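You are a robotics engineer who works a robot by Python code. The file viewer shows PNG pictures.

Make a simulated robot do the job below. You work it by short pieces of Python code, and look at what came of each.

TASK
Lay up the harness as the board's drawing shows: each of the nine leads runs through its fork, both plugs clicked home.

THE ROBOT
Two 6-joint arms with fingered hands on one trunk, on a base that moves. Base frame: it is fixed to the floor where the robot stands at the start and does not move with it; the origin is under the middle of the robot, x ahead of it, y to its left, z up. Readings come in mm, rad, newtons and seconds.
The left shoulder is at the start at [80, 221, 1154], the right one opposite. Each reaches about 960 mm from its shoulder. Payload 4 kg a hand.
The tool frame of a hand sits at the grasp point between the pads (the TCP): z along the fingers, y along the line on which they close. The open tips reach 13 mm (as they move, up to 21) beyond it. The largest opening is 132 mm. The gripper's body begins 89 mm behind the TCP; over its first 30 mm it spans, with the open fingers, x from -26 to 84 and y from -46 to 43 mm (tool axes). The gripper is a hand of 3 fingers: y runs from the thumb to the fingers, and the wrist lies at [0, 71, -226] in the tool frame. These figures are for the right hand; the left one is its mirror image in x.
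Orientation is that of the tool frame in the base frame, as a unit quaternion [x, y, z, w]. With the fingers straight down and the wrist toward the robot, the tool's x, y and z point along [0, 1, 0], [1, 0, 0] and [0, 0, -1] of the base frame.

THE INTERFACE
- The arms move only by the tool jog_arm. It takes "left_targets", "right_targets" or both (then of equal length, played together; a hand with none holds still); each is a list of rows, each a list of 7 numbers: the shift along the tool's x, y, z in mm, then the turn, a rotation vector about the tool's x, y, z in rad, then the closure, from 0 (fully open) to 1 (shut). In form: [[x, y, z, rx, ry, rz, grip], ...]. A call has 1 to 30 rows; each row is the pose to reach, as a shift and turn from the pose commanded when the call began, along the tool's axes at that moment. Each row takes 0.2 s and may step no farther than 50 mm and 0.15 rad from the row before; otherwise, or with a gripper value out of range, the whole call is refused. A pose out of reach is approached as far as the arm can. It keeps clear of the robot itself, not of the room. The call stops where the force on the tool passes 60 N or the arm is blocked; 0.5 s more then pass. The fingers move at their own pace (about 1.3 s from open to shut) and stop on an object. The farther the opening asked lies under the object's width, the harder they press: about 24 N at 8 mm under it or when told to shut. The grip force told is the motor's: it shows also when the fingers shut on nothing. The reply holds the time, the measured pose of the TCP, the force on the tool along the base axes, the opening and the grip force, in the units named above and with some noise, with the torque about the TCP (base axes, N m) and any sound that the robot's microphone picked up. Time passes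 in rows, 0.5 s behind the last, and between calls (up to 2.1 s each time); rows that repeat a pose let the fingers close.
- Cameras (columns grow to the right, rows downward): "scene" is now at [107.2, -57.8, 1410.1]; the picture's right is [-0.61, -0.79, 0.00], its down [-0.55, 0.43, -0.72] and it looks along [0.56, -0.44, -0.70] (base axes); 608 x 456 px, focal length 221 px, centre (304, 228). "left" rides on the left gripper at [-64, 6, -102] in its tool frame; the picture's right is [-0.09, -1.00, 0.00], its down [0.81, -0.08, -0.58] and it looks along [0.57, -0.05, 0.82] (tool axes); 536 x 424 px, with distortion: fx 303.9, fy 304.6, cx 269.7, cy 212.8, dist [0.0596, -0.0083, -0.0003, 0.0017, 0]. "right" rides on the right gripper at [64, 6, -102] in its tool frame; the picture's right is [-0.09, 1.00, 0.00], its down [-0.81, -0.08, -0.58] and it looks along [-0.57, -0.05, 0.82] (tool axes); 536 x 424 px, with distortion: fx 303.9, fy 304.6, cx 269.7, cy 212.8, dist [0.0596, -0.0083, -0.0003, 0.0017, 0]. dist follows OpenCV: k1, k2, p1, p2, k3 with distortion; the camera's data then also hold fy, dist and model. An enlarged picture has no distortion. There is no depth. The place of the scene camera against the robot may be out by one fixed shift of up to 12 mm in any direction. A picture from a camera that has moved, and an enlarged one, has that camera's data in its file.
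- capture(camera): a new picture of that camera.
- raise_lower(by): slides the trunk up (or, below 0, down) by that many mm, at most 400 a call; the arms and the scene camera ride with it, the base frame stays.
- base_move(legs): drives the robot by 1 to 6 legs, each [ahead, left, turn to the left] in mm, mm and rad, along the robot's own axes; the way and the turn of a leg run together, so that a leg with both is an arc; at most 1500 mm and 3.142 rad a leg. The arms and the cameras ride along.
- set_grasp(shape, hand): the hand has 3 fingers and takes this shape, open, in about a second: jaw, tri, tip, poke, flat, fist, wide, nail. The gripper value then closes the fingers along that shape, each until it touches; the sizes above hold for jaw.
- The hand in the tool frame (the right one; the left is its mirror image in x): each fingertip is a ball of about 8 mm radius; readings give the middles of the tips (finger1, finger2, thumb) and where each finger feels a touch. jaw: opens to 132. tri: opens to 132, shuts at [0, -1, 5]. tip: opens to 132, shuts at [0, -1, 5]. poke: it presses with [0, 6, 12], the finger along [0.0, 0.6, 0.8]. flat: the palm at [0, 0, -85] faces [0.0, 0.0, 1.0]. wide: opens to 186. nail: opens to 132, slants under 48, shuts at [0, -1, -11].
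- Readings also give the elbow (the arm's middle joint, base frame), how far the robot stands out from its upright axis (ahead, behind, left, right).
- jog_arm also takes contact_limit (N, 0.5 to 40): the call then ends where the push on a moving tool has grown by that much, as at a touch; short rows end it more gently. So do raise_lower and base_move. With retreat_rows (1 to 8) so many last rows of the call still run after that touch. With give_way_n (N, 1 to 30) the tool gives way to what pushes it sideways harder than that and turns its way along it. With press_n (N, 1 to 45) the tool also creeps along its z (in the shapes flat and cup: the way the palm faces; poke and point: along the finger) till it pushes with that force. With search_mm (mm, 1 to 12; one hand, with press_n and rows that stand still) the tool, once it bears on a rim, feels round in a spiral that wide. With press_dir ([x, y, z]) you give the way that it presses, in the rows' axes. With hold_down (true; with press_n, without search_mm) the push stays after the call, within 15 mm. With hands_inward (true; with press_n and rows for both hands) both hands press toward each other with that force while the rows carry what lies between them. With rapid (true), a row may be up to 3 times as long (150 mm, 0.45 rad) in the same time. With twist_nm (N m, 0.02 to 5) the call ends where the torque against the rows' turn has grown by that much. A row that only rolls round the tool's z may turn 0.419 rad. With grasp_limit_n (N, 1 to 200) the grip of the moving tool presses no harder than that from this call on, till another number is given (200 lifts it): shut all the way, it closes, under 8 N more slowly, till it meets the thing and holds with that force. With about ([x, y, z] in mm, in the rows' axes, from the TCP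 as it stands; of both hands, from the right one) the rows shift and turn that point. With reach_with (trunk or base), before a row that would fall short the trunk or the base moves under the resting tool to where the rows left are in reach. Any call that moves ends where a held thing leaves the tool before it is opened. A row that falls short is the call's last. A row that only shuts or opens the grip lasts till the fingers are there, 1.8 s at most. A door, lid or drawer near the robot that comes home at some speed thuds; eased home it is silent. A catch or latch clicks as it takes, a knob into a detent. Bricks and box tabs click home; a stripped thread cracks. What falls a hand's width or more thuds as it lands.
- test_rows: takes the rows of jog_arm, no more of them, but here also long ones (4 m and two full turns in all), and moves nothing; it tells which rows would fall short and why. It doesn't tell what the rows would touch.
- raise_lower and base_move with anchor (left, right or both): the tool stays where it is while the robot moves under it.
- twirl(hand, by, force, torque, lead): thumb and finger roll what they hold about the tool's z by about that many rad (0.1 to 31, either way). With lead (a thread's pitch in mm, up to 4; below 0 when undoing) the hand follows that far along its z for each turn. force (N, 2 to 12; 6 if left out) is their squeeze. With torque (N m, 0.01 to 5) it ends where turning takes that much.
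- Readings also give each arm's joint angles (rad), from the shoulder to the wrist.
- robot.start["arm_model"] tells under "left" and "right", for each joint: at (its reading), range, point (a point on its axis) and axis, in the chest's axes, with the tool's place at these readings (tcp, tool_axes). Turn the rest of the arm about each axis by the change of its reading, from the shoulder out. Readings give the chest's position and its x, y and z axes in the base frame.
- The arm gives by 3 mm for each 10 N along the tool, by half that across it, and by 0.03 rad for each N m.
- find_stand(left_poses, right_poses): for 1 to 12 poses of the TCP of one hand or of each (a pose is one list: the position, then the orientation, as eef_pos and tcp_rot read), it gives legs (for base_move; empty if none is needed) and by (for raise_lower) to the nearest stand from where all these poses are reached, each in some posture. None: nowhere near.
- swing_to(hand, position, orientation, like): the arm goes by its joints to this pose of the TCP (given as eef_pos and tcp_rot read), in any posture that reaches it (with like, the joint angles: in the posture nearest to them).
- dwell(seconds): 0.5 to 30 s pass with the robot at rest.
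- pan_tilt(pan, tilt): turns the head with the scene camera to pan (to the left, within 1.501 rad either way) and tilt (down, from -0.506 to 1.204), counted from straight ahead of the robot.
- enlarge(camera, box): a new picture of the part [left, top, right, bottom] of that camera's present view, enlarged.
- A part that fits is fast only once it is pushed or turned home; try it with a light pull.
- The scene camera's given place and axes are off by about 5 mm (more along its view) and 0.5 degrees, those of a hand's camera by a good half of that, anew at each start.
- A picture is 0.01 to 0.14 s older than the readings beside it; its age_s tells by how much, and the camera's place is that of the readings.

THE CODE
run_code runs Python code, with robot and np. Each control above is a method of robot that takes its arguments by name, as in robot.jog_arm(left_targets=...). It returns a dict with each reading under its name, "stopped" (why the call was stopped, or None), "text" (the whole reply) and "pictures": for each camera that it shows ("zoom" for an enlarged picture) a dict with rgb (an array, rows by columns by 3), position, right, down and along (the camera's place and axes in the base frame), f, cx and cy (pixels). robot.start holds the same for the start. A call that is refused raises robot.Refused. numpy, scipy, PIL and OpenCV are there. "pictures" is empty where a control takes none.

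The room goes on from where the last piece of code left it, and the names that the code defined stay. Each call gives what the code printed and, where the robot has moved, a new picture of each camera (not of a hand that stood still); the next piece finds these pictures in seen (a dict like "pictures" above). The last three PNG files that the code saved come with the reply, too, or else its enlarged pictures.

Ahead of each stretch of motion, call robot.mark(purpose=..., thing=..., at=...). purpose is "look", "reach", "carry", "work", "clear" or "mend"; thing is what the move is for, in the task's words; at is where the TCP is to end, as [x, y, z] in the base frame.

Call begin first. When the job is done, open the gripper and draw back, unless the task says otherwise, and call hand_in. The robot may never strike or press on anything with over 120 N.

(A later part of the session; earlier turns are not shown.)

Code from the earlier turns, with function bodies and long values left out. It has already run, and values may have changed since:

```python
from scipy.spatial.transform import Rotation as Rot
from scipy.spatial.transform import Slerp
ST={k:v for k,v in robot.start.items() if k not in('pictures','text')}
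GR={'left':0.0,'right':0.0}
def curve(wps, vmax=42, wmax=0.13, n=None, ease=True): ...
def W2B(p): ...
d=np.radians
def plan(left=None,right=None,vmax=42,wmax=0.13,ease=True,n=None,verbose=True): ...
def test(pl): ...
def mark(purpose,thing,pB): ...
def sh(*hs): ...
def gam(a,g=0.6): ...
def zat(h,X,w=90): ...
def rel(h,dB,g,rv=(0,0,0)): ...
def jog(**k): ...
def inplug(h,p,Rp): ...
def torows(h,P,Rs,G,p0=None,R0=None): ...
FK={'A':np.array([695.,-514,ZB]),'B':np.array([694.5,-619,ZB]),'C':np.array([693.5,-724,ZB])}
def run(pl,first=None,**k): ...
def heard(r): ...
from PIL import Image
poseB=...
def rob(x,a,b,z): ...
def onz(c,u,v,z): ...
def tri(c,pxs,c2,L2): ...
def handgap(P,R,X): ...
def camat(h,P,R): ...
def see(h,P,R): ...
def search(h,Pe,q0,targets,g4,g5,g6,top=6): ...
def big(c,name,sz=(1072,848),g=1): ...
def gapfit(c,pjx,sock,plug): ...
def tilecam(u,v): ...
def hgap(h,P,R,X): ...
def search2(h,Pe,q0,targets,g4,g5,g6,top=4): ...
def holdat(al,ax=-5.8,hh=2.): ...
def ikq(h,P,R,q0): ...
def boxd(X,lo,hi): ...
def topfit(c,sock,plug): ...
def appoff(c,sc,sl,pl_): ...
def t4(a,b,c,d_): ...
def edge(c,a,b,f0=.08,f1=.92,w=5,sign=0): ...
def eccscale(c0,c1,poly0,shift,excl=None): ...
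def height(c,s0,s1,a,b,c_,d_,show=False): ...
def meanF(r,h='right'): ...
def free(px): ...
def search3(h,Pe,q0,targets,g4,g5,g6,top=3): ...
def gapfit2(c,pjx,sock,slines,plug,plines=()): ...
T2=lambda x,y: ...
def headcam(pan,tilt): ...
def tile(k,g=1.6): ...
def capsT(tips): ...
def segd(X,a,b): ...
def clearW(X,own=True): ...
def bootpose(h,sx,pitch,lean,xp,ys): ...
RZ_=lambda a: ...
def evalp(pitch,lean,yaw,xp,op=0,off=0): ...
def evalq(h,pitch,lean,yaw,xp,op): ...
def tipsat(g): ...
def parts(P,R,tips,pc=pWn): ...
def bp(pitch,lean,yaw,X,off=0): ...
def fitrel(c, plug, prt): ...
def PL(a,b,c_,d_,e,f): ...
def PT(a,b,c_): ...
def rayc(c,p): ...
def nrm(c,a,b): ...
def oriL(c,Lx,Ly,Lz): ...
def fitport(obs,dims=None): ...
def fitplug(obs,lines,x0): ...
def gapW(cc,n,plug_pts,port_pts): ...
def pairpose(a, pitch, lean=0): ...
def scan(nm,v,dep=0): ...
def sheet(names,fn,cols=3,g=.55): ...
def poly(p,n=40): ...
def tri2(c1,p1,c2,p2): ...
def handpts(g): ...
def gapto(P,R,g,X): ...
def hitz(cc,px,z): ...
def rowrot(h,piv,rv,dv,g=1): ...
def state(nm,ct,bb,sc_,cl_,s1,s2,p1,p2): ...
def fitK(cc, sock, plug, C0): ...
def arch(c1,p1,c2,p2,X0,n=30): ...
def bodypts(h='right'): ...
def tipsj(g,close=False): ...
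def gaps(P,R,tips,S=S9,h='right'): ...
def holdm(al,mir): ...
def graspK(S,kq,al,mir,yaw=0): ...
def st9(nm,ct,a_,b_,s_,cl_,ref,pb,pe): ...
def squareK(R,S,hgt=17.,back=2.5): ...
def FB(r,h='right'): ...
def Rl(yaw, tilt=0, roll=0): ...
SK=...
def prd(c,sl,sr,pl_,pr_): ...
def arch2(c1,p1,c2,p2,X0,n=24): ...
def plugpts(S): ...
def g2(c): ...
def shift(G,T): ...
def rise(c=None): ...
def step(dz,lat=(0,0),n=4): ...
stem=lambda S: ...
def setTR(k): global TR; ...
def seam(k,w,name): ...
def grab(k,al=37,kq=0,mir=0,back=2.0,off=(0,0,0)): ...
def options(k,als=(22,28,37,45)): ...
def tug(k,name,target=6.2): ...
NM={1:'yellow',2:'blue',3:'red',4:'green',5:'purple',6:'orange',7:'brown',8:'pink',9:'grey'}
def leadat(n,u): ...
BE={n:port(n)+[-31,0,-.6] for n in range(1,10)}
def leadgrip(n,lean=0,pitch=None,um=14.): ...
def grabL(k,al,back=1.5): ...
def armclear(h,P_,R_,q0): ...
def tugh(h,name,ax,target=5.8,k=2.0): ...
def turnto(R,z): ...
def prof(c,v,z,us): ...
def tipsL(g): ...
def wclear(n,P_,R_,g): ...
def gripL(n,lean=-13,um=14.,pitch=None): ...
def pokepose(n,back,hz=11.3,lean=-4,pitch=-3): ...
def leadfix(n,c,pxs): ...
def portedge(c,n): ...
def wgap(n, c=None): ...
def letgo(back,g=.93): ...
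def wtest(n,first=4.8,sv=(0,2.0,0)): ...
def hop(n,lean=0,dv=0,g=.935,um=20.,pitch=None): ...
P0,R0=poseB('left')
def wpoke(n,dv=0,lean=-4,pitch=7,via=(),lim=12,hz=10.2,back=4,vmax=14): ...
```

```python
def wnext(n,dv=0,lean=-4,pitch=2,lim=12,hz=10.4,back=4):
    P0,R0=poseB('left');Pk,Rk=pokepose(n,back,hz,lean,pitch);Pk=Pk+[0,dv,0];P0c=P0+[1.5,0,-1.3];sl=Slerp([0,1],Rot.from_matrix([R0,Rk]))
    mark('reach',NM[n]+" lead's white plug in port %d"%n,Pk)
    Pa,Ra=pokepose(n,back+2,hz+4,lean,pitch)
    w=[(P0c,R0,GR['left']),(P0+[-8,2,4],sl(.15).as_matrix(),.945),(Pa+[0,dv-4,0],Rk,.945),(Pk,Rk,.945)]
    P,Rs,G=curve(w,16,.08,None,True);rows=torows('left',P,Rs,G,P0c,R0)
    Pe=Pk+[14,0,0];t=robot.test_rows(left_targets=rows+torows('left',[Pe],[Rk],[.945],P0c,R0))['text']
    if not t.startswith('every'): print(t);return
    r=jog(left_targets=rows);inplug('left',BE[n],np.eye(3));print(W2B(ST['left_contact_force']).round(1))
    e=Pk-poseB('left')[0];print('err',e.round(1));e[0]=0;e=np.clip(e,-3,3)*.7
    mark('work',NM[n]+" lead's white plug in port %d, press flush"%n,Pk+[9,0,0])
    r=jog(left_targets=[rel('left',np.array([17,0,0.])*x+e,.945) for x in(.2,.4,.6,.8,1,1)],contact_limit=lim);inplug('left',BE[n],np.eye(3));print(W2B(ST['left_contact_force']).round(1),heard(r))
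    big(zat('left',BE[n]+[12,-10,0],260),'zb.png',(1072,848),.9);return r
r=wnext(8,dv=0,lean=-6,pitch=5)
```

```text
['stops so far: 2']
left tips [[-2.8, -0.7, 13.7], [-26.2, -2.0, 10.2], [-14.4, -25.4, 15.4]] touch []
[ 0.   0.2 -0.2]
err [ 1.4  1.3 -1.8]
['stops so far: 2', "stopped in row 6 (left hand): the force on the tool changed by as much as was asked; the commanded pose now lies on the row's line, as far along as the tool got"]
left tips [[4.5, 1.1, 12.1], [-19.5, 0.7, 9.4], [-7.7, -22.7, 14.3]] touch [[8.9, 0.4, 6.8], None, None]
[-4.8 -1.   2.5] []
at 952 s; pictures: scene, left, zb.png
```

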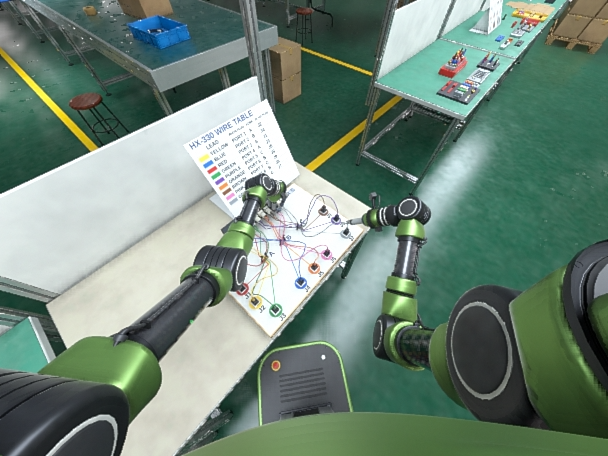

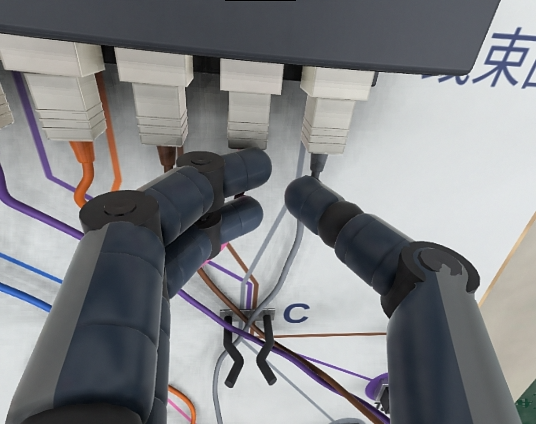

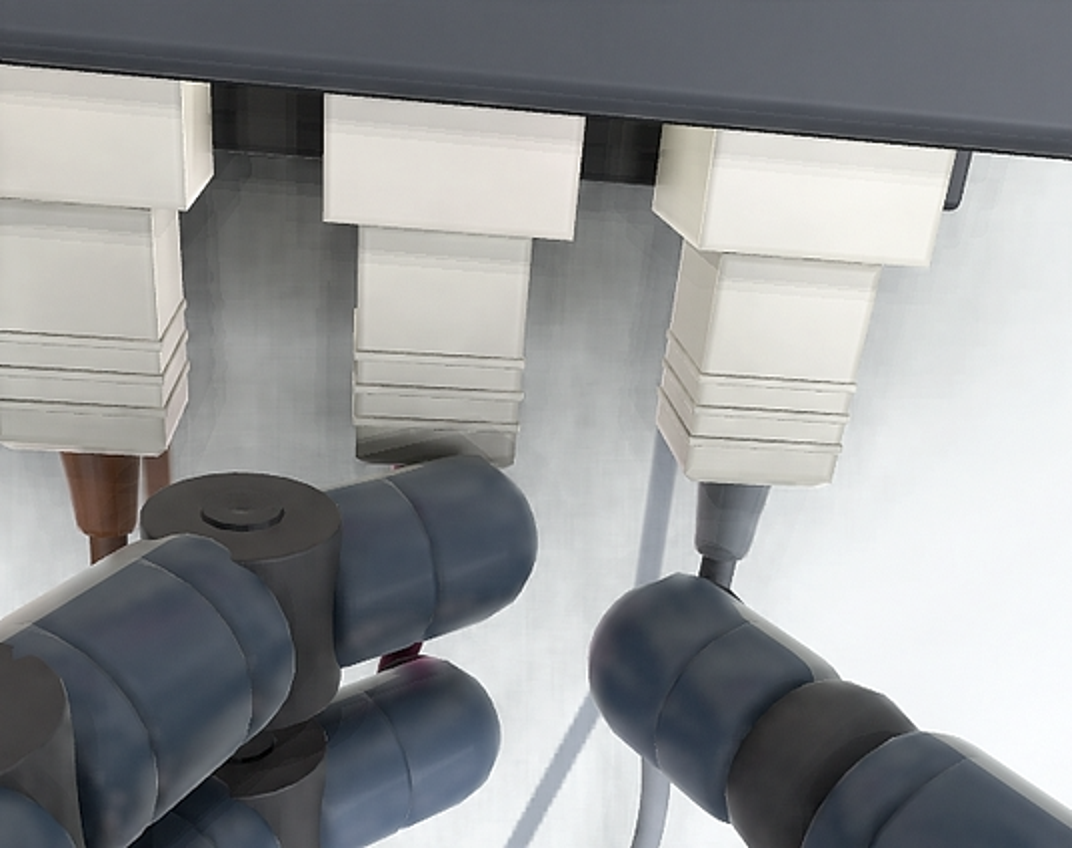

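```python
def wnext(n,dv=0,lean=-4,pitch=2,lim=12,hz=10.4,back=4,up_=4):
    P0,R0=poseB('left');Pk,Rk=pokepose(n,back,hz,lean,pitch);Pk=Pk+[0,dv,0];P0c=P0+[.5,0,0];sl=Slerp([0,1],Rot.from_matrix([R0,Rk]))
    mark('reach',NM[n]+" lead's white plug in port %d"%n,Pk)
    Pa,Ra=pokepose(n,back+2,hz+up_,lean,pitch)
    w=[(P0c,R0,GR['left']),(P0+[-8,2,up_],sl(.15).as_matrix(),.945),(Pa+[0,dv-4,0],Rk,.945),(Pk,Rk,.945)]
    P,Rs,G=curve(w,16 if up_<5 else 26,.08,None,True);rows=torows('left',P,Rs,G,P0c,R0)
    Pe=Pk+[14,0,0];t=robot.test_rows(left_targets=rows+torows('left',[Pe],[Rk],[.945],P0c,R0))['text']
    if not t.startswith('every'): print(t);return
    r=jog(left_targets=rows);inplug('left',BE[n],np.eye(3));print(W2B(ST['left_contact_force']).round(1))
    e=Pk-poseB('left')[0];print('err',e.round(1));e[0]=0;e=np.clip(e,-3,3)*.7
    mark('work',NM[n]+" lead's white plug in port %d, press flush"%n,Pk+[9,0,0])
    r=jog(left_targets=[rel('left',np.array([17,0,0.])*x+e,.945) for x in(.2,.4,.6,.8,1,1)],contact_limit=lim);inplug('left',BE[n],np.eye(3));print(W2B(ST['left_contact_force']).round(1),heard(r))
    big(zat('left',BE[n]+[12,-10,0],260),'z%d.png'%n,(1072,848),.9);return r
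for n,dv in((7,1),(6,2.5),(5,1)):
    r=wnext(n,dv=dv,lean=-4,pitch=5)
    if r is None or not r['stopped'] or heard(r): break
```

```text
['stops so far: 2']
left tips [[-0.1, 0.4, 11.1], [-24.1, 0.0, 8.2], [-12.4, -23.6, 12.5]] touch [[4.6, -0.3, 3.0], None, None]
[-0.8 -0.2  1.5]
err [-0.7  0.4  0.2]
['stops so far: 2', "stopped in row 5 (left hand): the force on the tool changed by as much as was asked; the commanded pose now lies on the row's line, as far along as the tool got"]
left tips [[5.0, -0.8, 11.2], [-19.1, -1.2, 8.6], [-7.2, -24.8, 12.7]] touch [[9.9, -2.3, 5.8], None, None]
[-5.1 -0.7  3.3] []
['stops so far: 2']
left tips [[0.2, 2.4, 11.0], [-23.8, 3.2, 6.9], [-12.1, -20.4, 11.2]] touch [[4.6, 0.8, 3.1], None, None]
[-0.8 -0.7  2. ]
err [-1.  -1.3  1.5]
['stops so far: 2', "stopped in row 5 (left hand): the force on the tool changed by as much as was asked; the commanded pose now lies on the row's line, as far along as the tool got"]
left tips [[4.7, 2.3, 11.3], [-19.4, 2.4, 7.2], [-7.5, -21.1, 11.5]] touch [[8.6, 1.5, 4.1], None, None]
[-7.  -1.7  4.1] []
['stops so far: 2']
left tips [[0.1, 0.9, 12.2], [-23.6, 0.2, 9.2], [-11.8, -23.4, 13.5]] touch [[4.4, -1.0, 4.2], None, None]
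[0.3 0.3 1.2]
err [-1.2  0.2 -0.8]
['stops so far: 2', "stopped in row 6 (left hand): the force on the tool changed by as much as was asked; the commanded pose now lies on the row's line, as far along as the tool got"]
left tips [[4.8, 1.4, 11.0], [-19.4, 1.1, 8.4], [-7.5, -22.4, 12.6]] touch [[10.0, 1.2, 6.1], None, None]
[-4.4 -0.4  2.7] []
at 961 s; pictures: scene, left, z7.png, z6.png, z5.png
```

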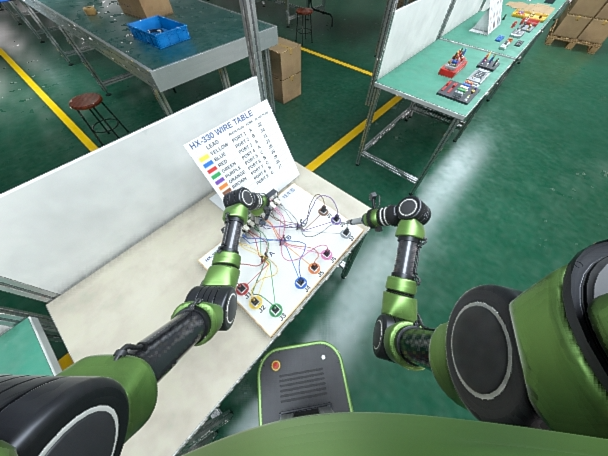

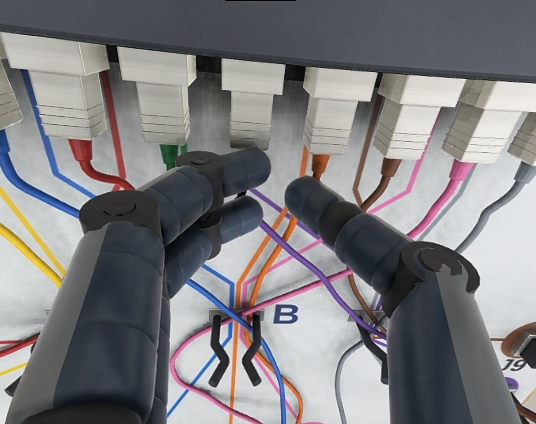

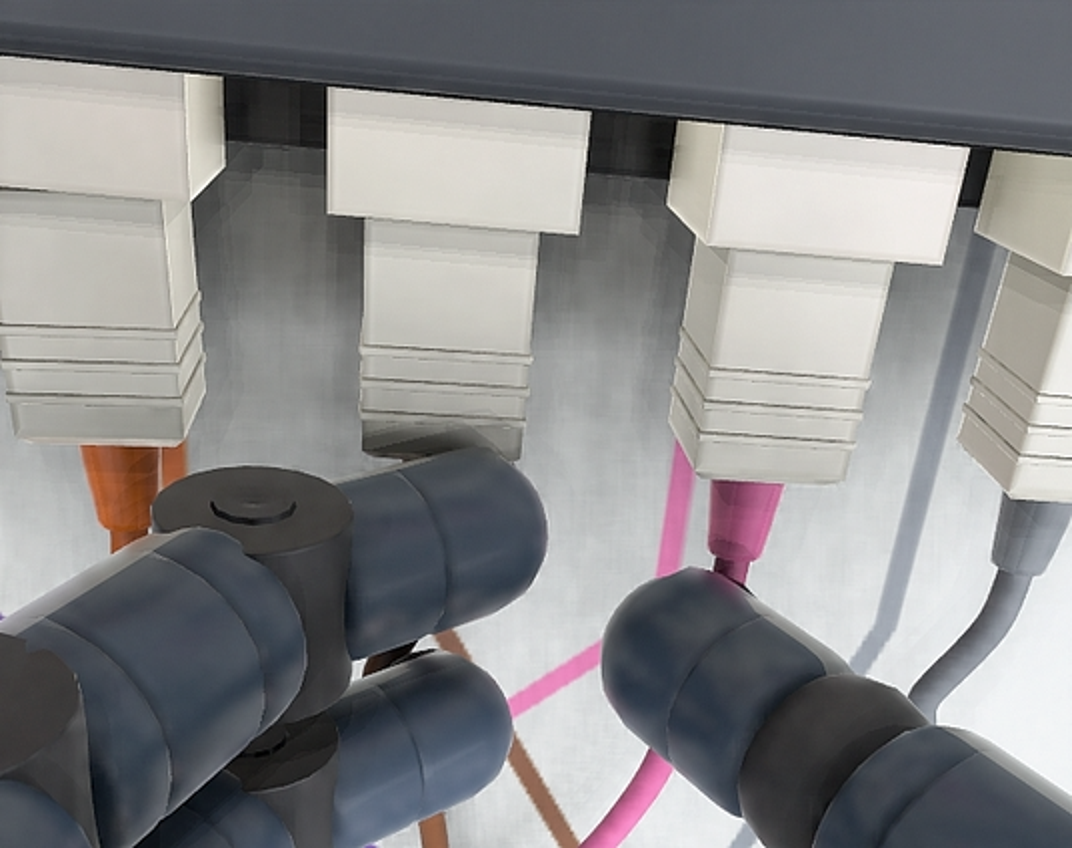

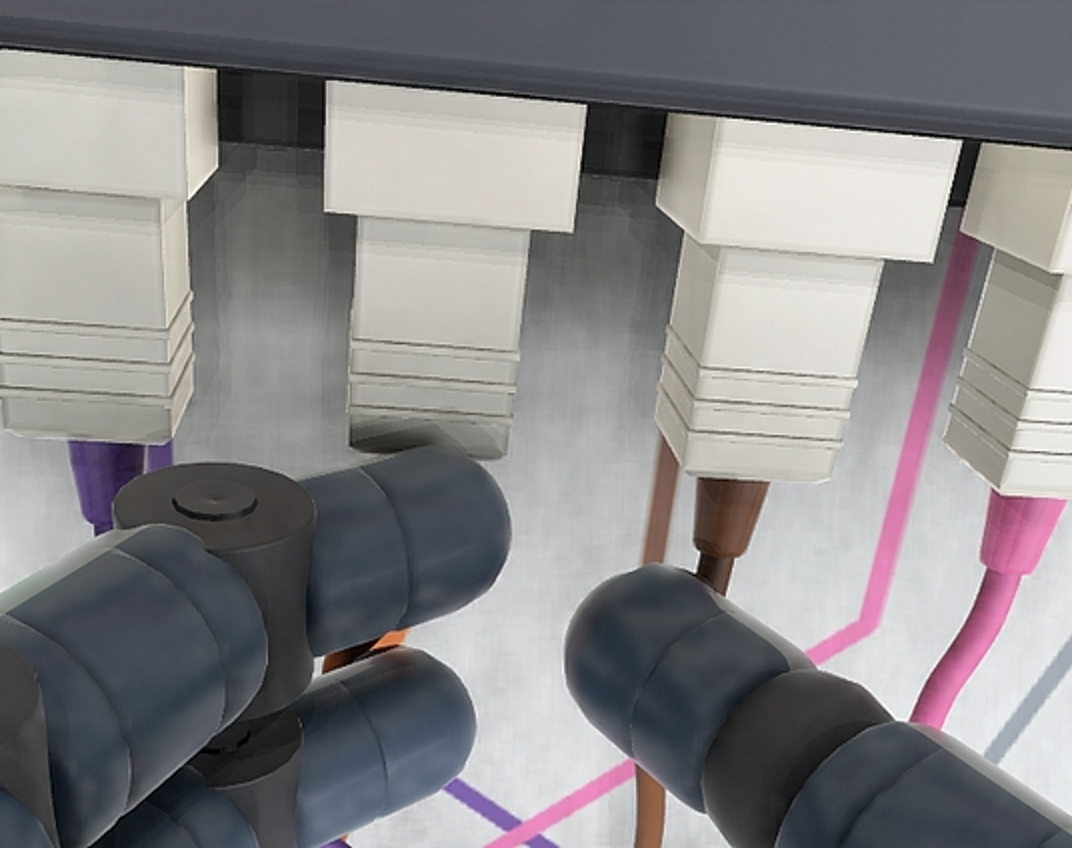

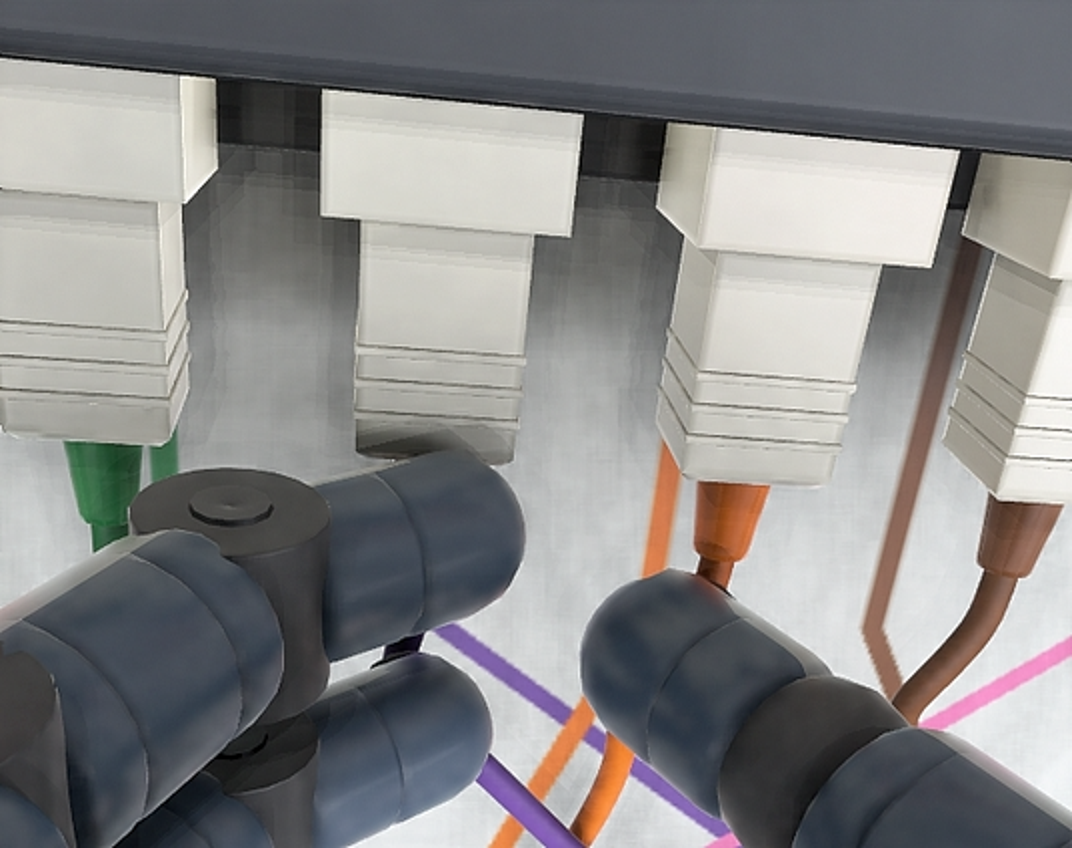

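```python
r=wnext(2,dv=2.5,lean=-4,pitch=4,hz=10.8,back=5,up_=10)
```

```text
['stops so far: 2']
left tips [[-2.5, 4.5, 9.5], [-26.7, 3.6, 8.0], [-14.8, -20.0, 12.0]] touch [[2.3, 1.7, 1.8], None, None]
[-0.2  0.4  1.6]
err [ 0.8 -1.7  1.4]
['stops so far: 2', "stopped in row 5 (left hand): the force on the tool changed by as much as was asked; the commanded pose now lies on the row's line, as far along as the tool got"]
left tips [[4.5, 5.4, 11.7], [-19.5, 3.2, 10.3], [-7.4, -20.3, 14.0]] touch [[8.6, 4.0, 4.8], None, None]
[-3.5  1.8  1.9] []
at 965 s; pictures: scene, left, z2.png
```

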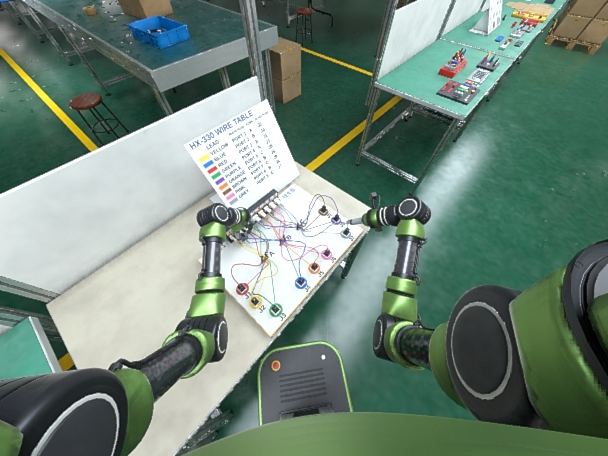

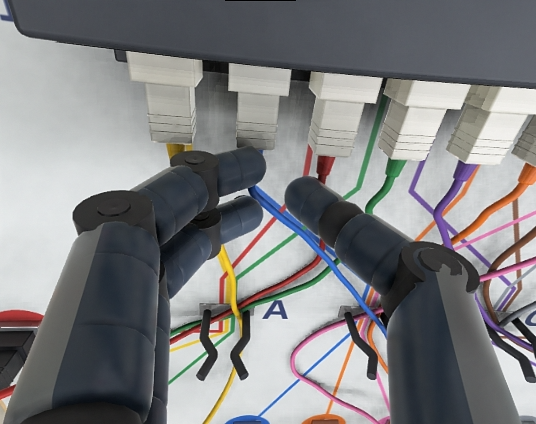

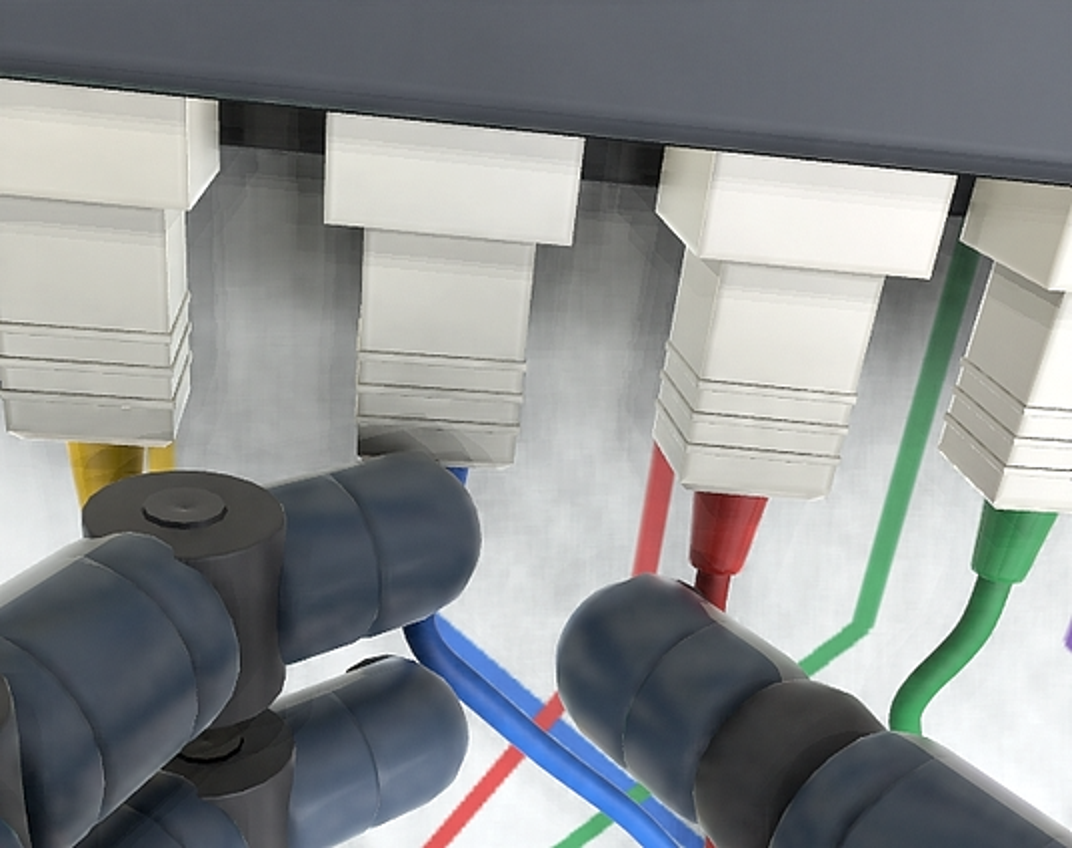

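```python
P0,R0=poseB('left');Rv=gripL(4,-6,20.,14)[1];x=Rv[:,0];Rv=RZ_(-np.arctan2(-x[1],-x[0]))@Rv
Pv=np.array([796,-600,985.])
mark('clear','the header',Pv)
pl=plan(left=[(P0+[-8,0,8],R0,.945),(P0+[-14,-15,38],Slerp([0,1],Rot.from_matrix([R0,Rv]))(.35).as_matrix(),.8),(Pv,Rv,.3)],vmax=26)
r=run(pl,grasp_limit_n=200);sh('left')
for i,n in enumerate((2,5,8)):
    big(zat('left',BE[n]+[18,0,6],175),'z%d.png'%i,(1072,848),.9)
```

```text
left rows 6 ikerr 0.000 marg 0.65 dq 0.07 low 122 qend [-0.2   0.26  1.63  0.35 -1.14  2.35]
armgap 316
['stops so far: 2']
t 966.5 left [ 795.3 -602.2  985.6] F [ 0.1 -0.1  0.2] w 91.8 gf 0.1 tips [[-11.8, 52.7, 5.3], [11.4, 53.2, 4.5], [0.3, -54.8, 4.2]] []
at 967 s; pictures: scene, left, z0.png, z1.png, z2.png
```

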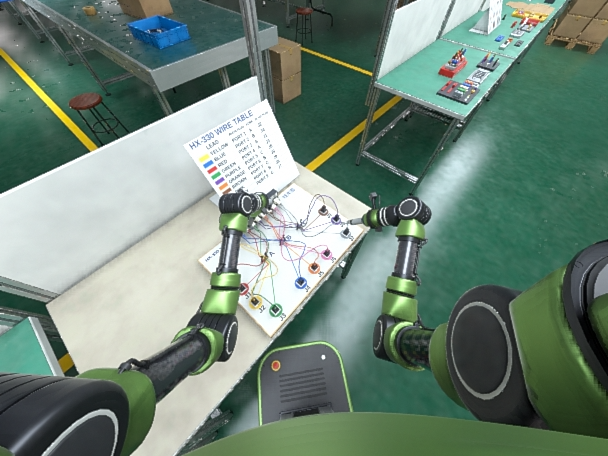

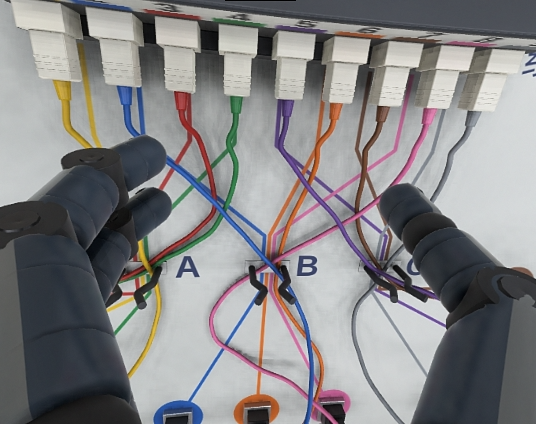

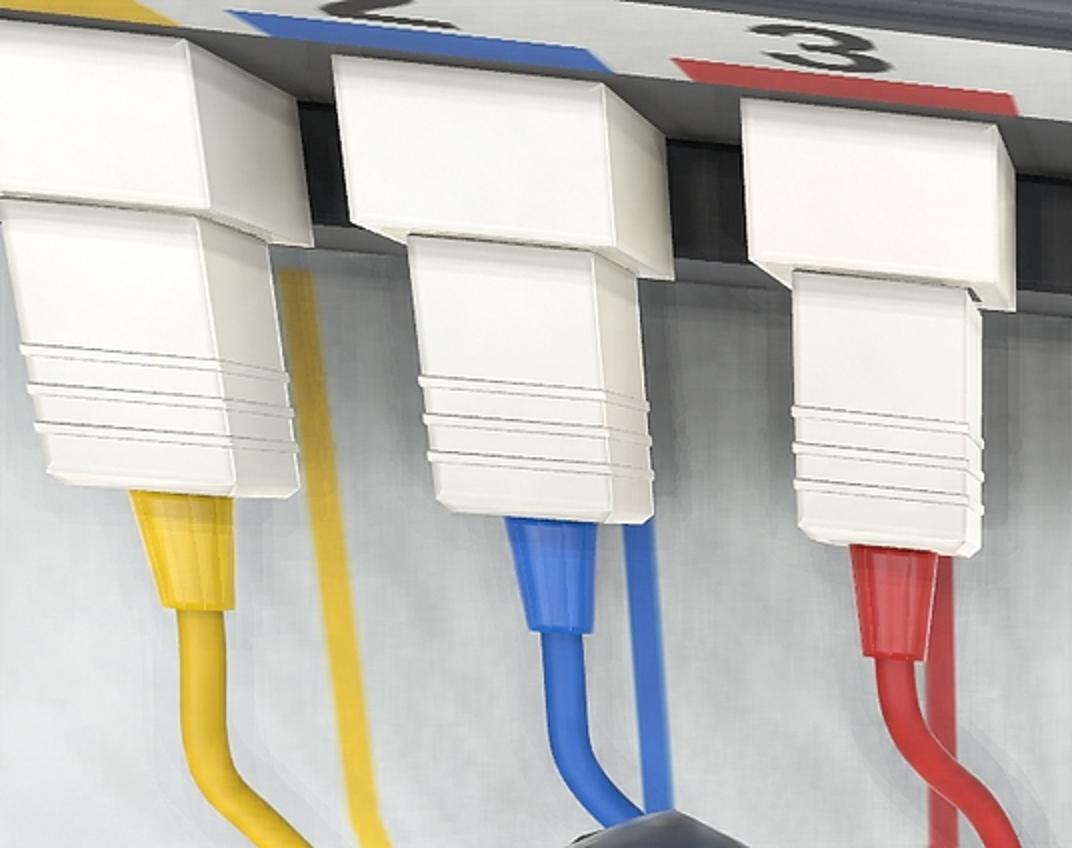

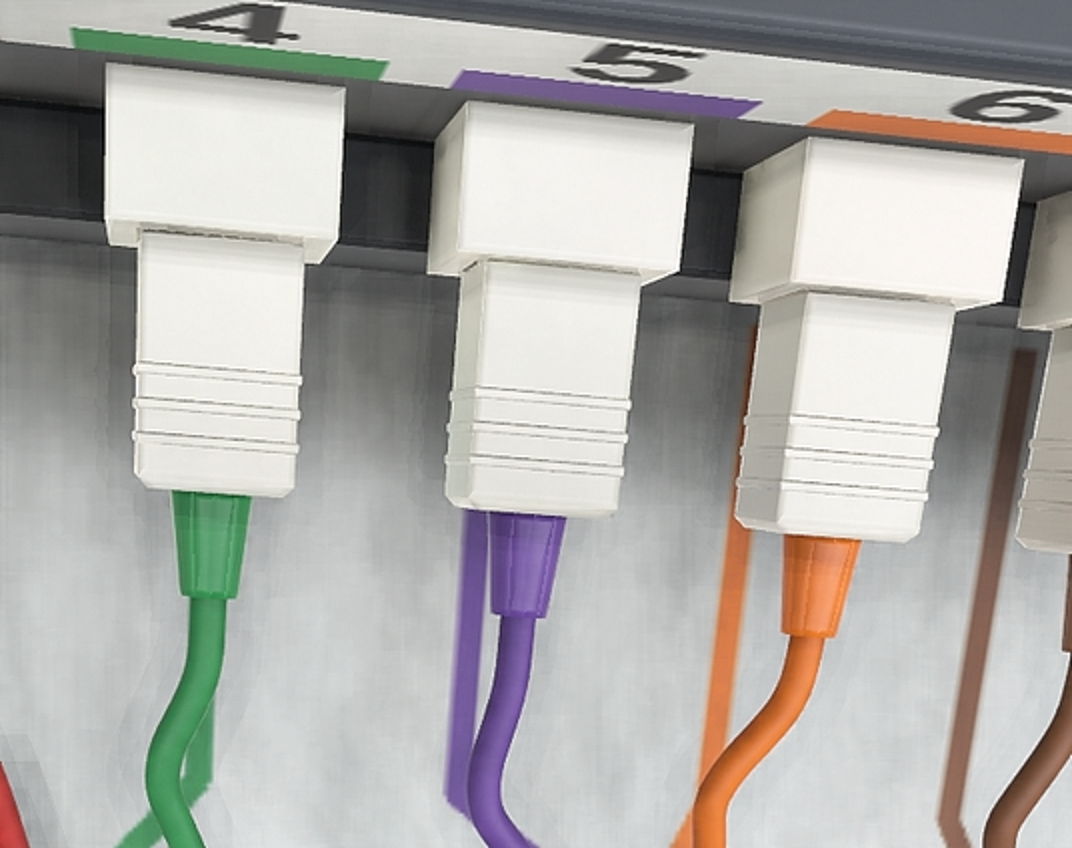

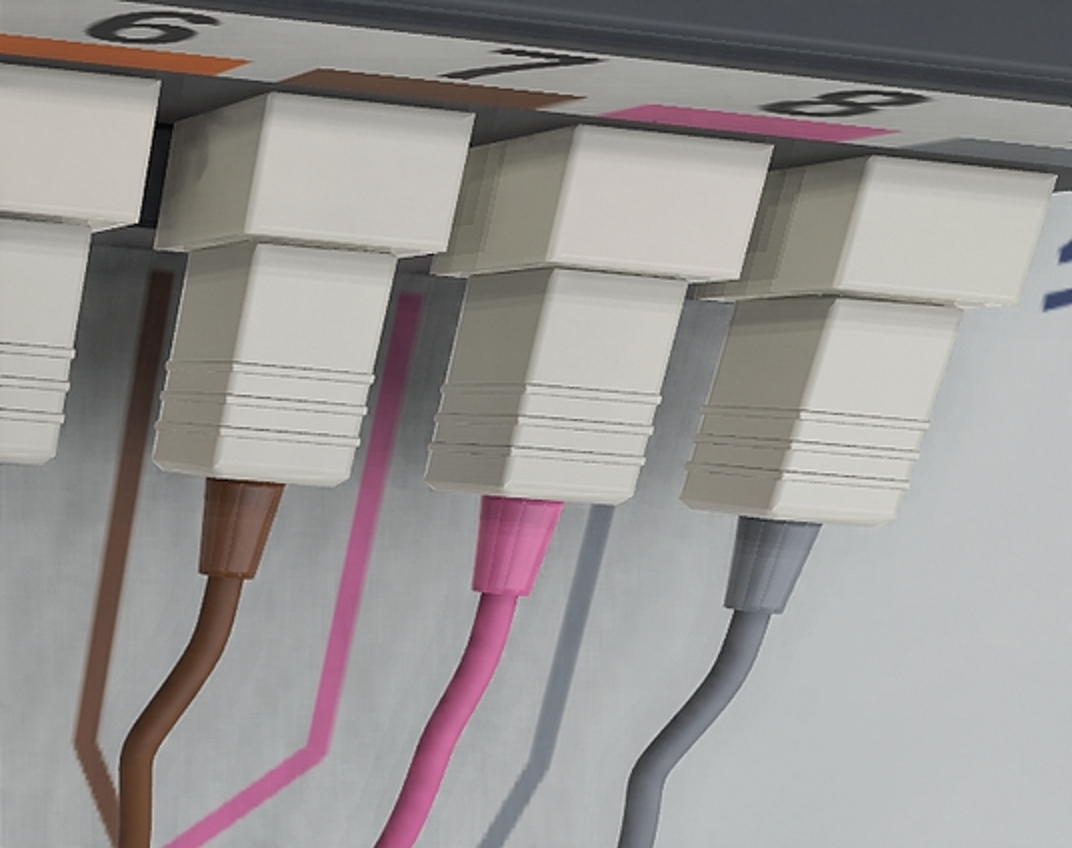

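```python
def tile(cs,name,sz=(536,424),g=.9,cols=3):
    ims=[np.array(Image.fromarray(gam(c['rgb'],g)).resize(sz,Image.BICUBIC)) for c in cs]
    rows=[np.hstack(ims[i:i+cols]) for i in range(0,len(ims),cols)]
    Image.fromarray(np.vstack(rows)).save(name)
print(FK)
tile([zat('left',FK[f]+[0,0,22],100) for f in 'ABC'],'za.png',(640,506))
tile([zat('scene',FK[f]+[0,0,22],40) for f in 'ABC'],'zb.png',(640,480))
big(zat('scene',np.array([640,-620,890.]),190),'zc.png',(1216,912))
```

```text
{'A': array([ 697., -514.,  868.]), 'B': array([ 697., -619.,  868.]), 'C': array([ 697., -724.,  868.])}
at 967 s; pictures: za.png, zb.png, zc.png
```

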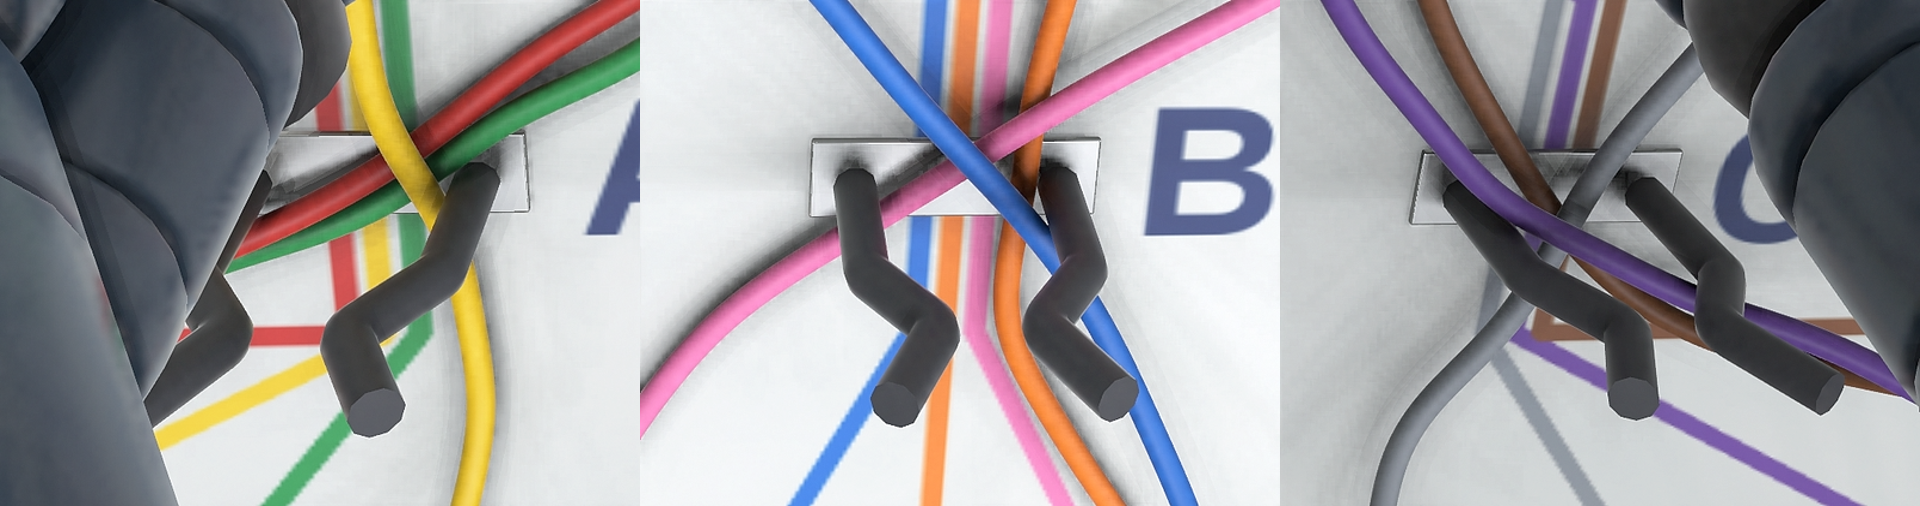

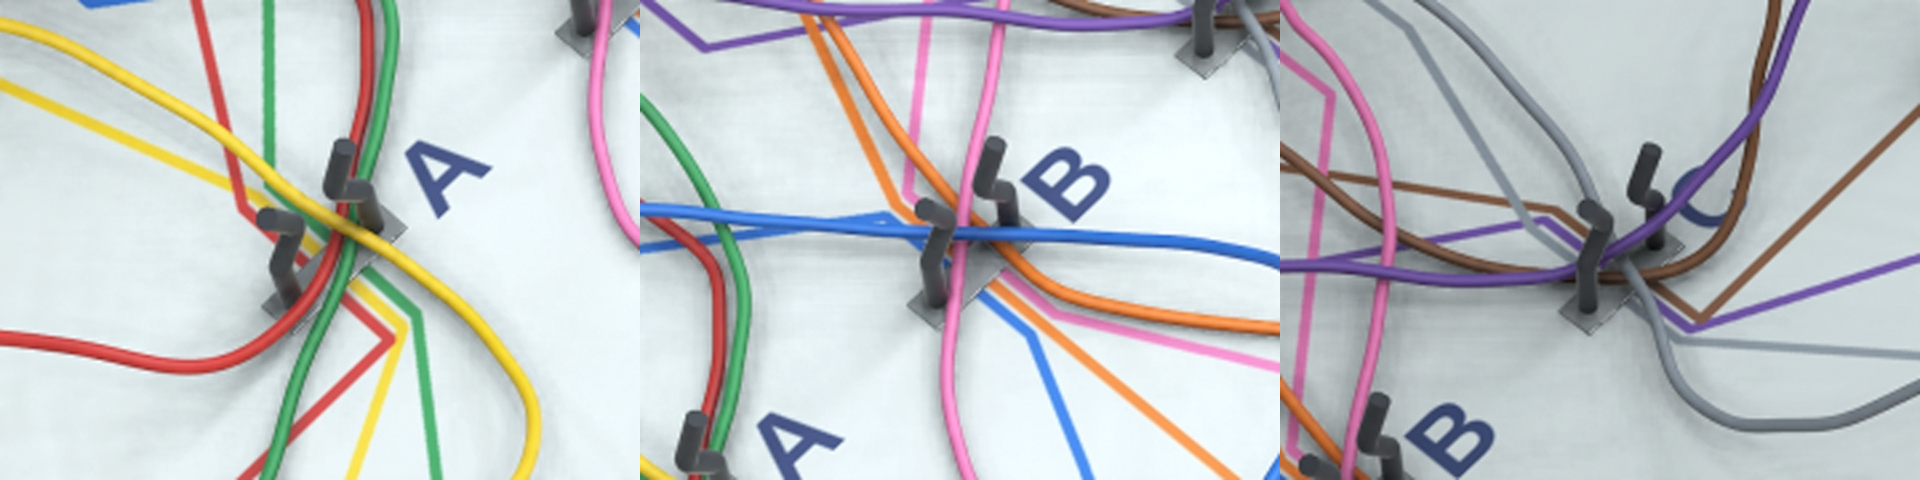

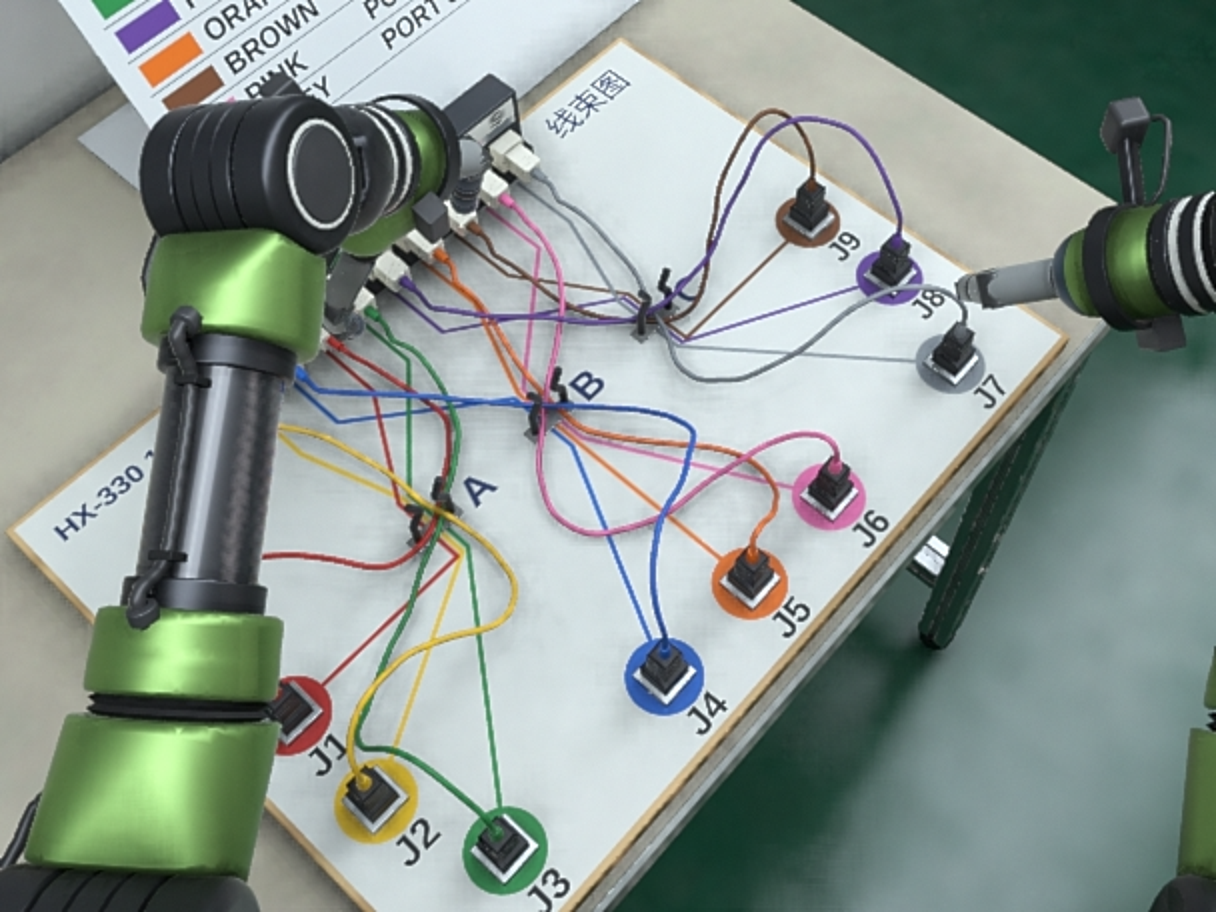

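```python
P0,R0=poseB('left');Rf=RZ_(d(14))@Rot.from_rotvec(R0[:,1]*d(0)).as_matrix()@gripL(4,-6,20.,28)[1]
Pf=np.array([590,-340,1070.])
pl=plan(left=[(P0+[-30,25,55],Slerp([0,1],Rot.from_matrix([R0,Rf]))(.2).as_matrix(),.2),(Pf,Rf,.2)],vmax=44);test(pl)
```

```text
left rows 10 ikerr 0.159 marg 0.00 dq 0.16 low 164 qend [-0.71 -0.66  2.57 -0.37 -1.16  2.94]
armgap 264
left hand would fall short: row 8, 9, 10 (row 8: joint 3 at its end (1 is at the shoulder); short by 12.0 mm and 0.0 rad; the last pose is in reach with the trunk moved by 50.0 mm; with reach_with the robot looks for a place from which the rows are in reach)
at 967 s; pictures: scene
```

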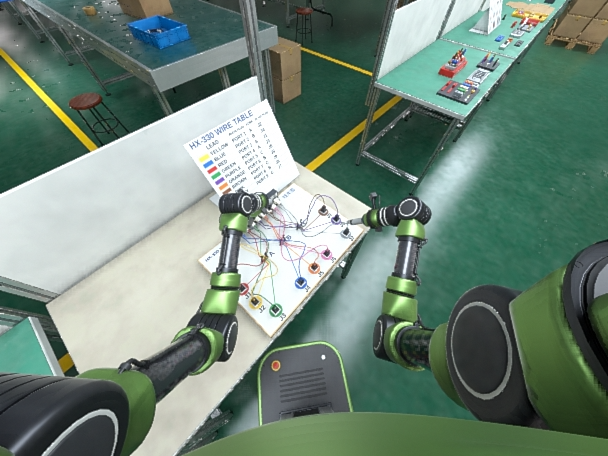

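```python
for Pf,Rf in((np.array([700,-380,1060.]),R0),(np.array([680,-400,1070.]),R0),(np.array([720,-340,1060.]),R0)):
    pl=plan(left=[(P0+[-22,30,50],R0,.2),(Pf,Rf,.2)],vmax=44);test(pl)
```

```text
left rows 8 ikerr 0.000 marg 0.12 dq 0.15 low 164 qend [ 0.04 -0.26  2.45  0.48 -1.48  2.26]
armgap 313
every row is in reach
left rows 8 ikerr 0.000 marg 0.09 dq 0.15 low 165 qend [-0.07 -0.25  2.47  0.41 -1.47  2.36]
armgap 313
every row is in reach
left rows 9 ikerr 0.000 marg 0.11 dq 0.14 low 165 qend [ 0.23 -0.27  2.46  0.6  -1.56  2.12]
armgap 312
every row is in reach
at 967 s; pictures: scene
```

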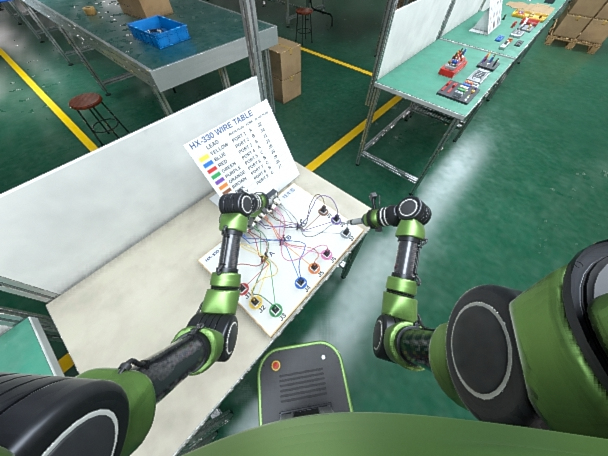

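```python
Pf=np.array([715,-360,1060.])
mark('clear','the harness board',Pf)
r=run(plan(left=[(P0+[-22,30,50],R0,.2),(Pf,R0,.2)],vmax=44));sh()
big(zat('scene',np.array([665,-620,890.]),190),'zc.png',(1216,912))
tile([zat('scene',np.r_[SK[n][:2],892.],22) for n in range(1,10)],'za.png',(440,330))
tile([zat('scene',FK[f]+[0,0,22],40) for f in 'ABC'],'zb.png',(640,480))
```

```text
left rows 9 ikerr 0.000 marg 0.12 dq 0.13 low 164 qend [ 0.15 -0.26  2.44  0.55 -1.52  2.18]
armgap 312
['stops so far: 2']
t 968.9 left [ 717.  -358.9 1058.8] F [0.1 0.3 0.2] w 107.0 gf 0.1 tips [[-12.3, 60.0, 6.3], [11.9, 59.8, 5.4], [0.2, -61.5, 3.8]] []
t 968.9 right [ 475.9 -858.4 1001.5] F [-0.3 -0.4  0. ] w 107.5 gf 0.1 tips [[12.0, 59.7, 6.4], [-12.2, 60.2, 5.3], [0.0, -60.9, 4.8]] []
at 969 s; pictures: scene, left, zc.png, za.png, zb.png
```

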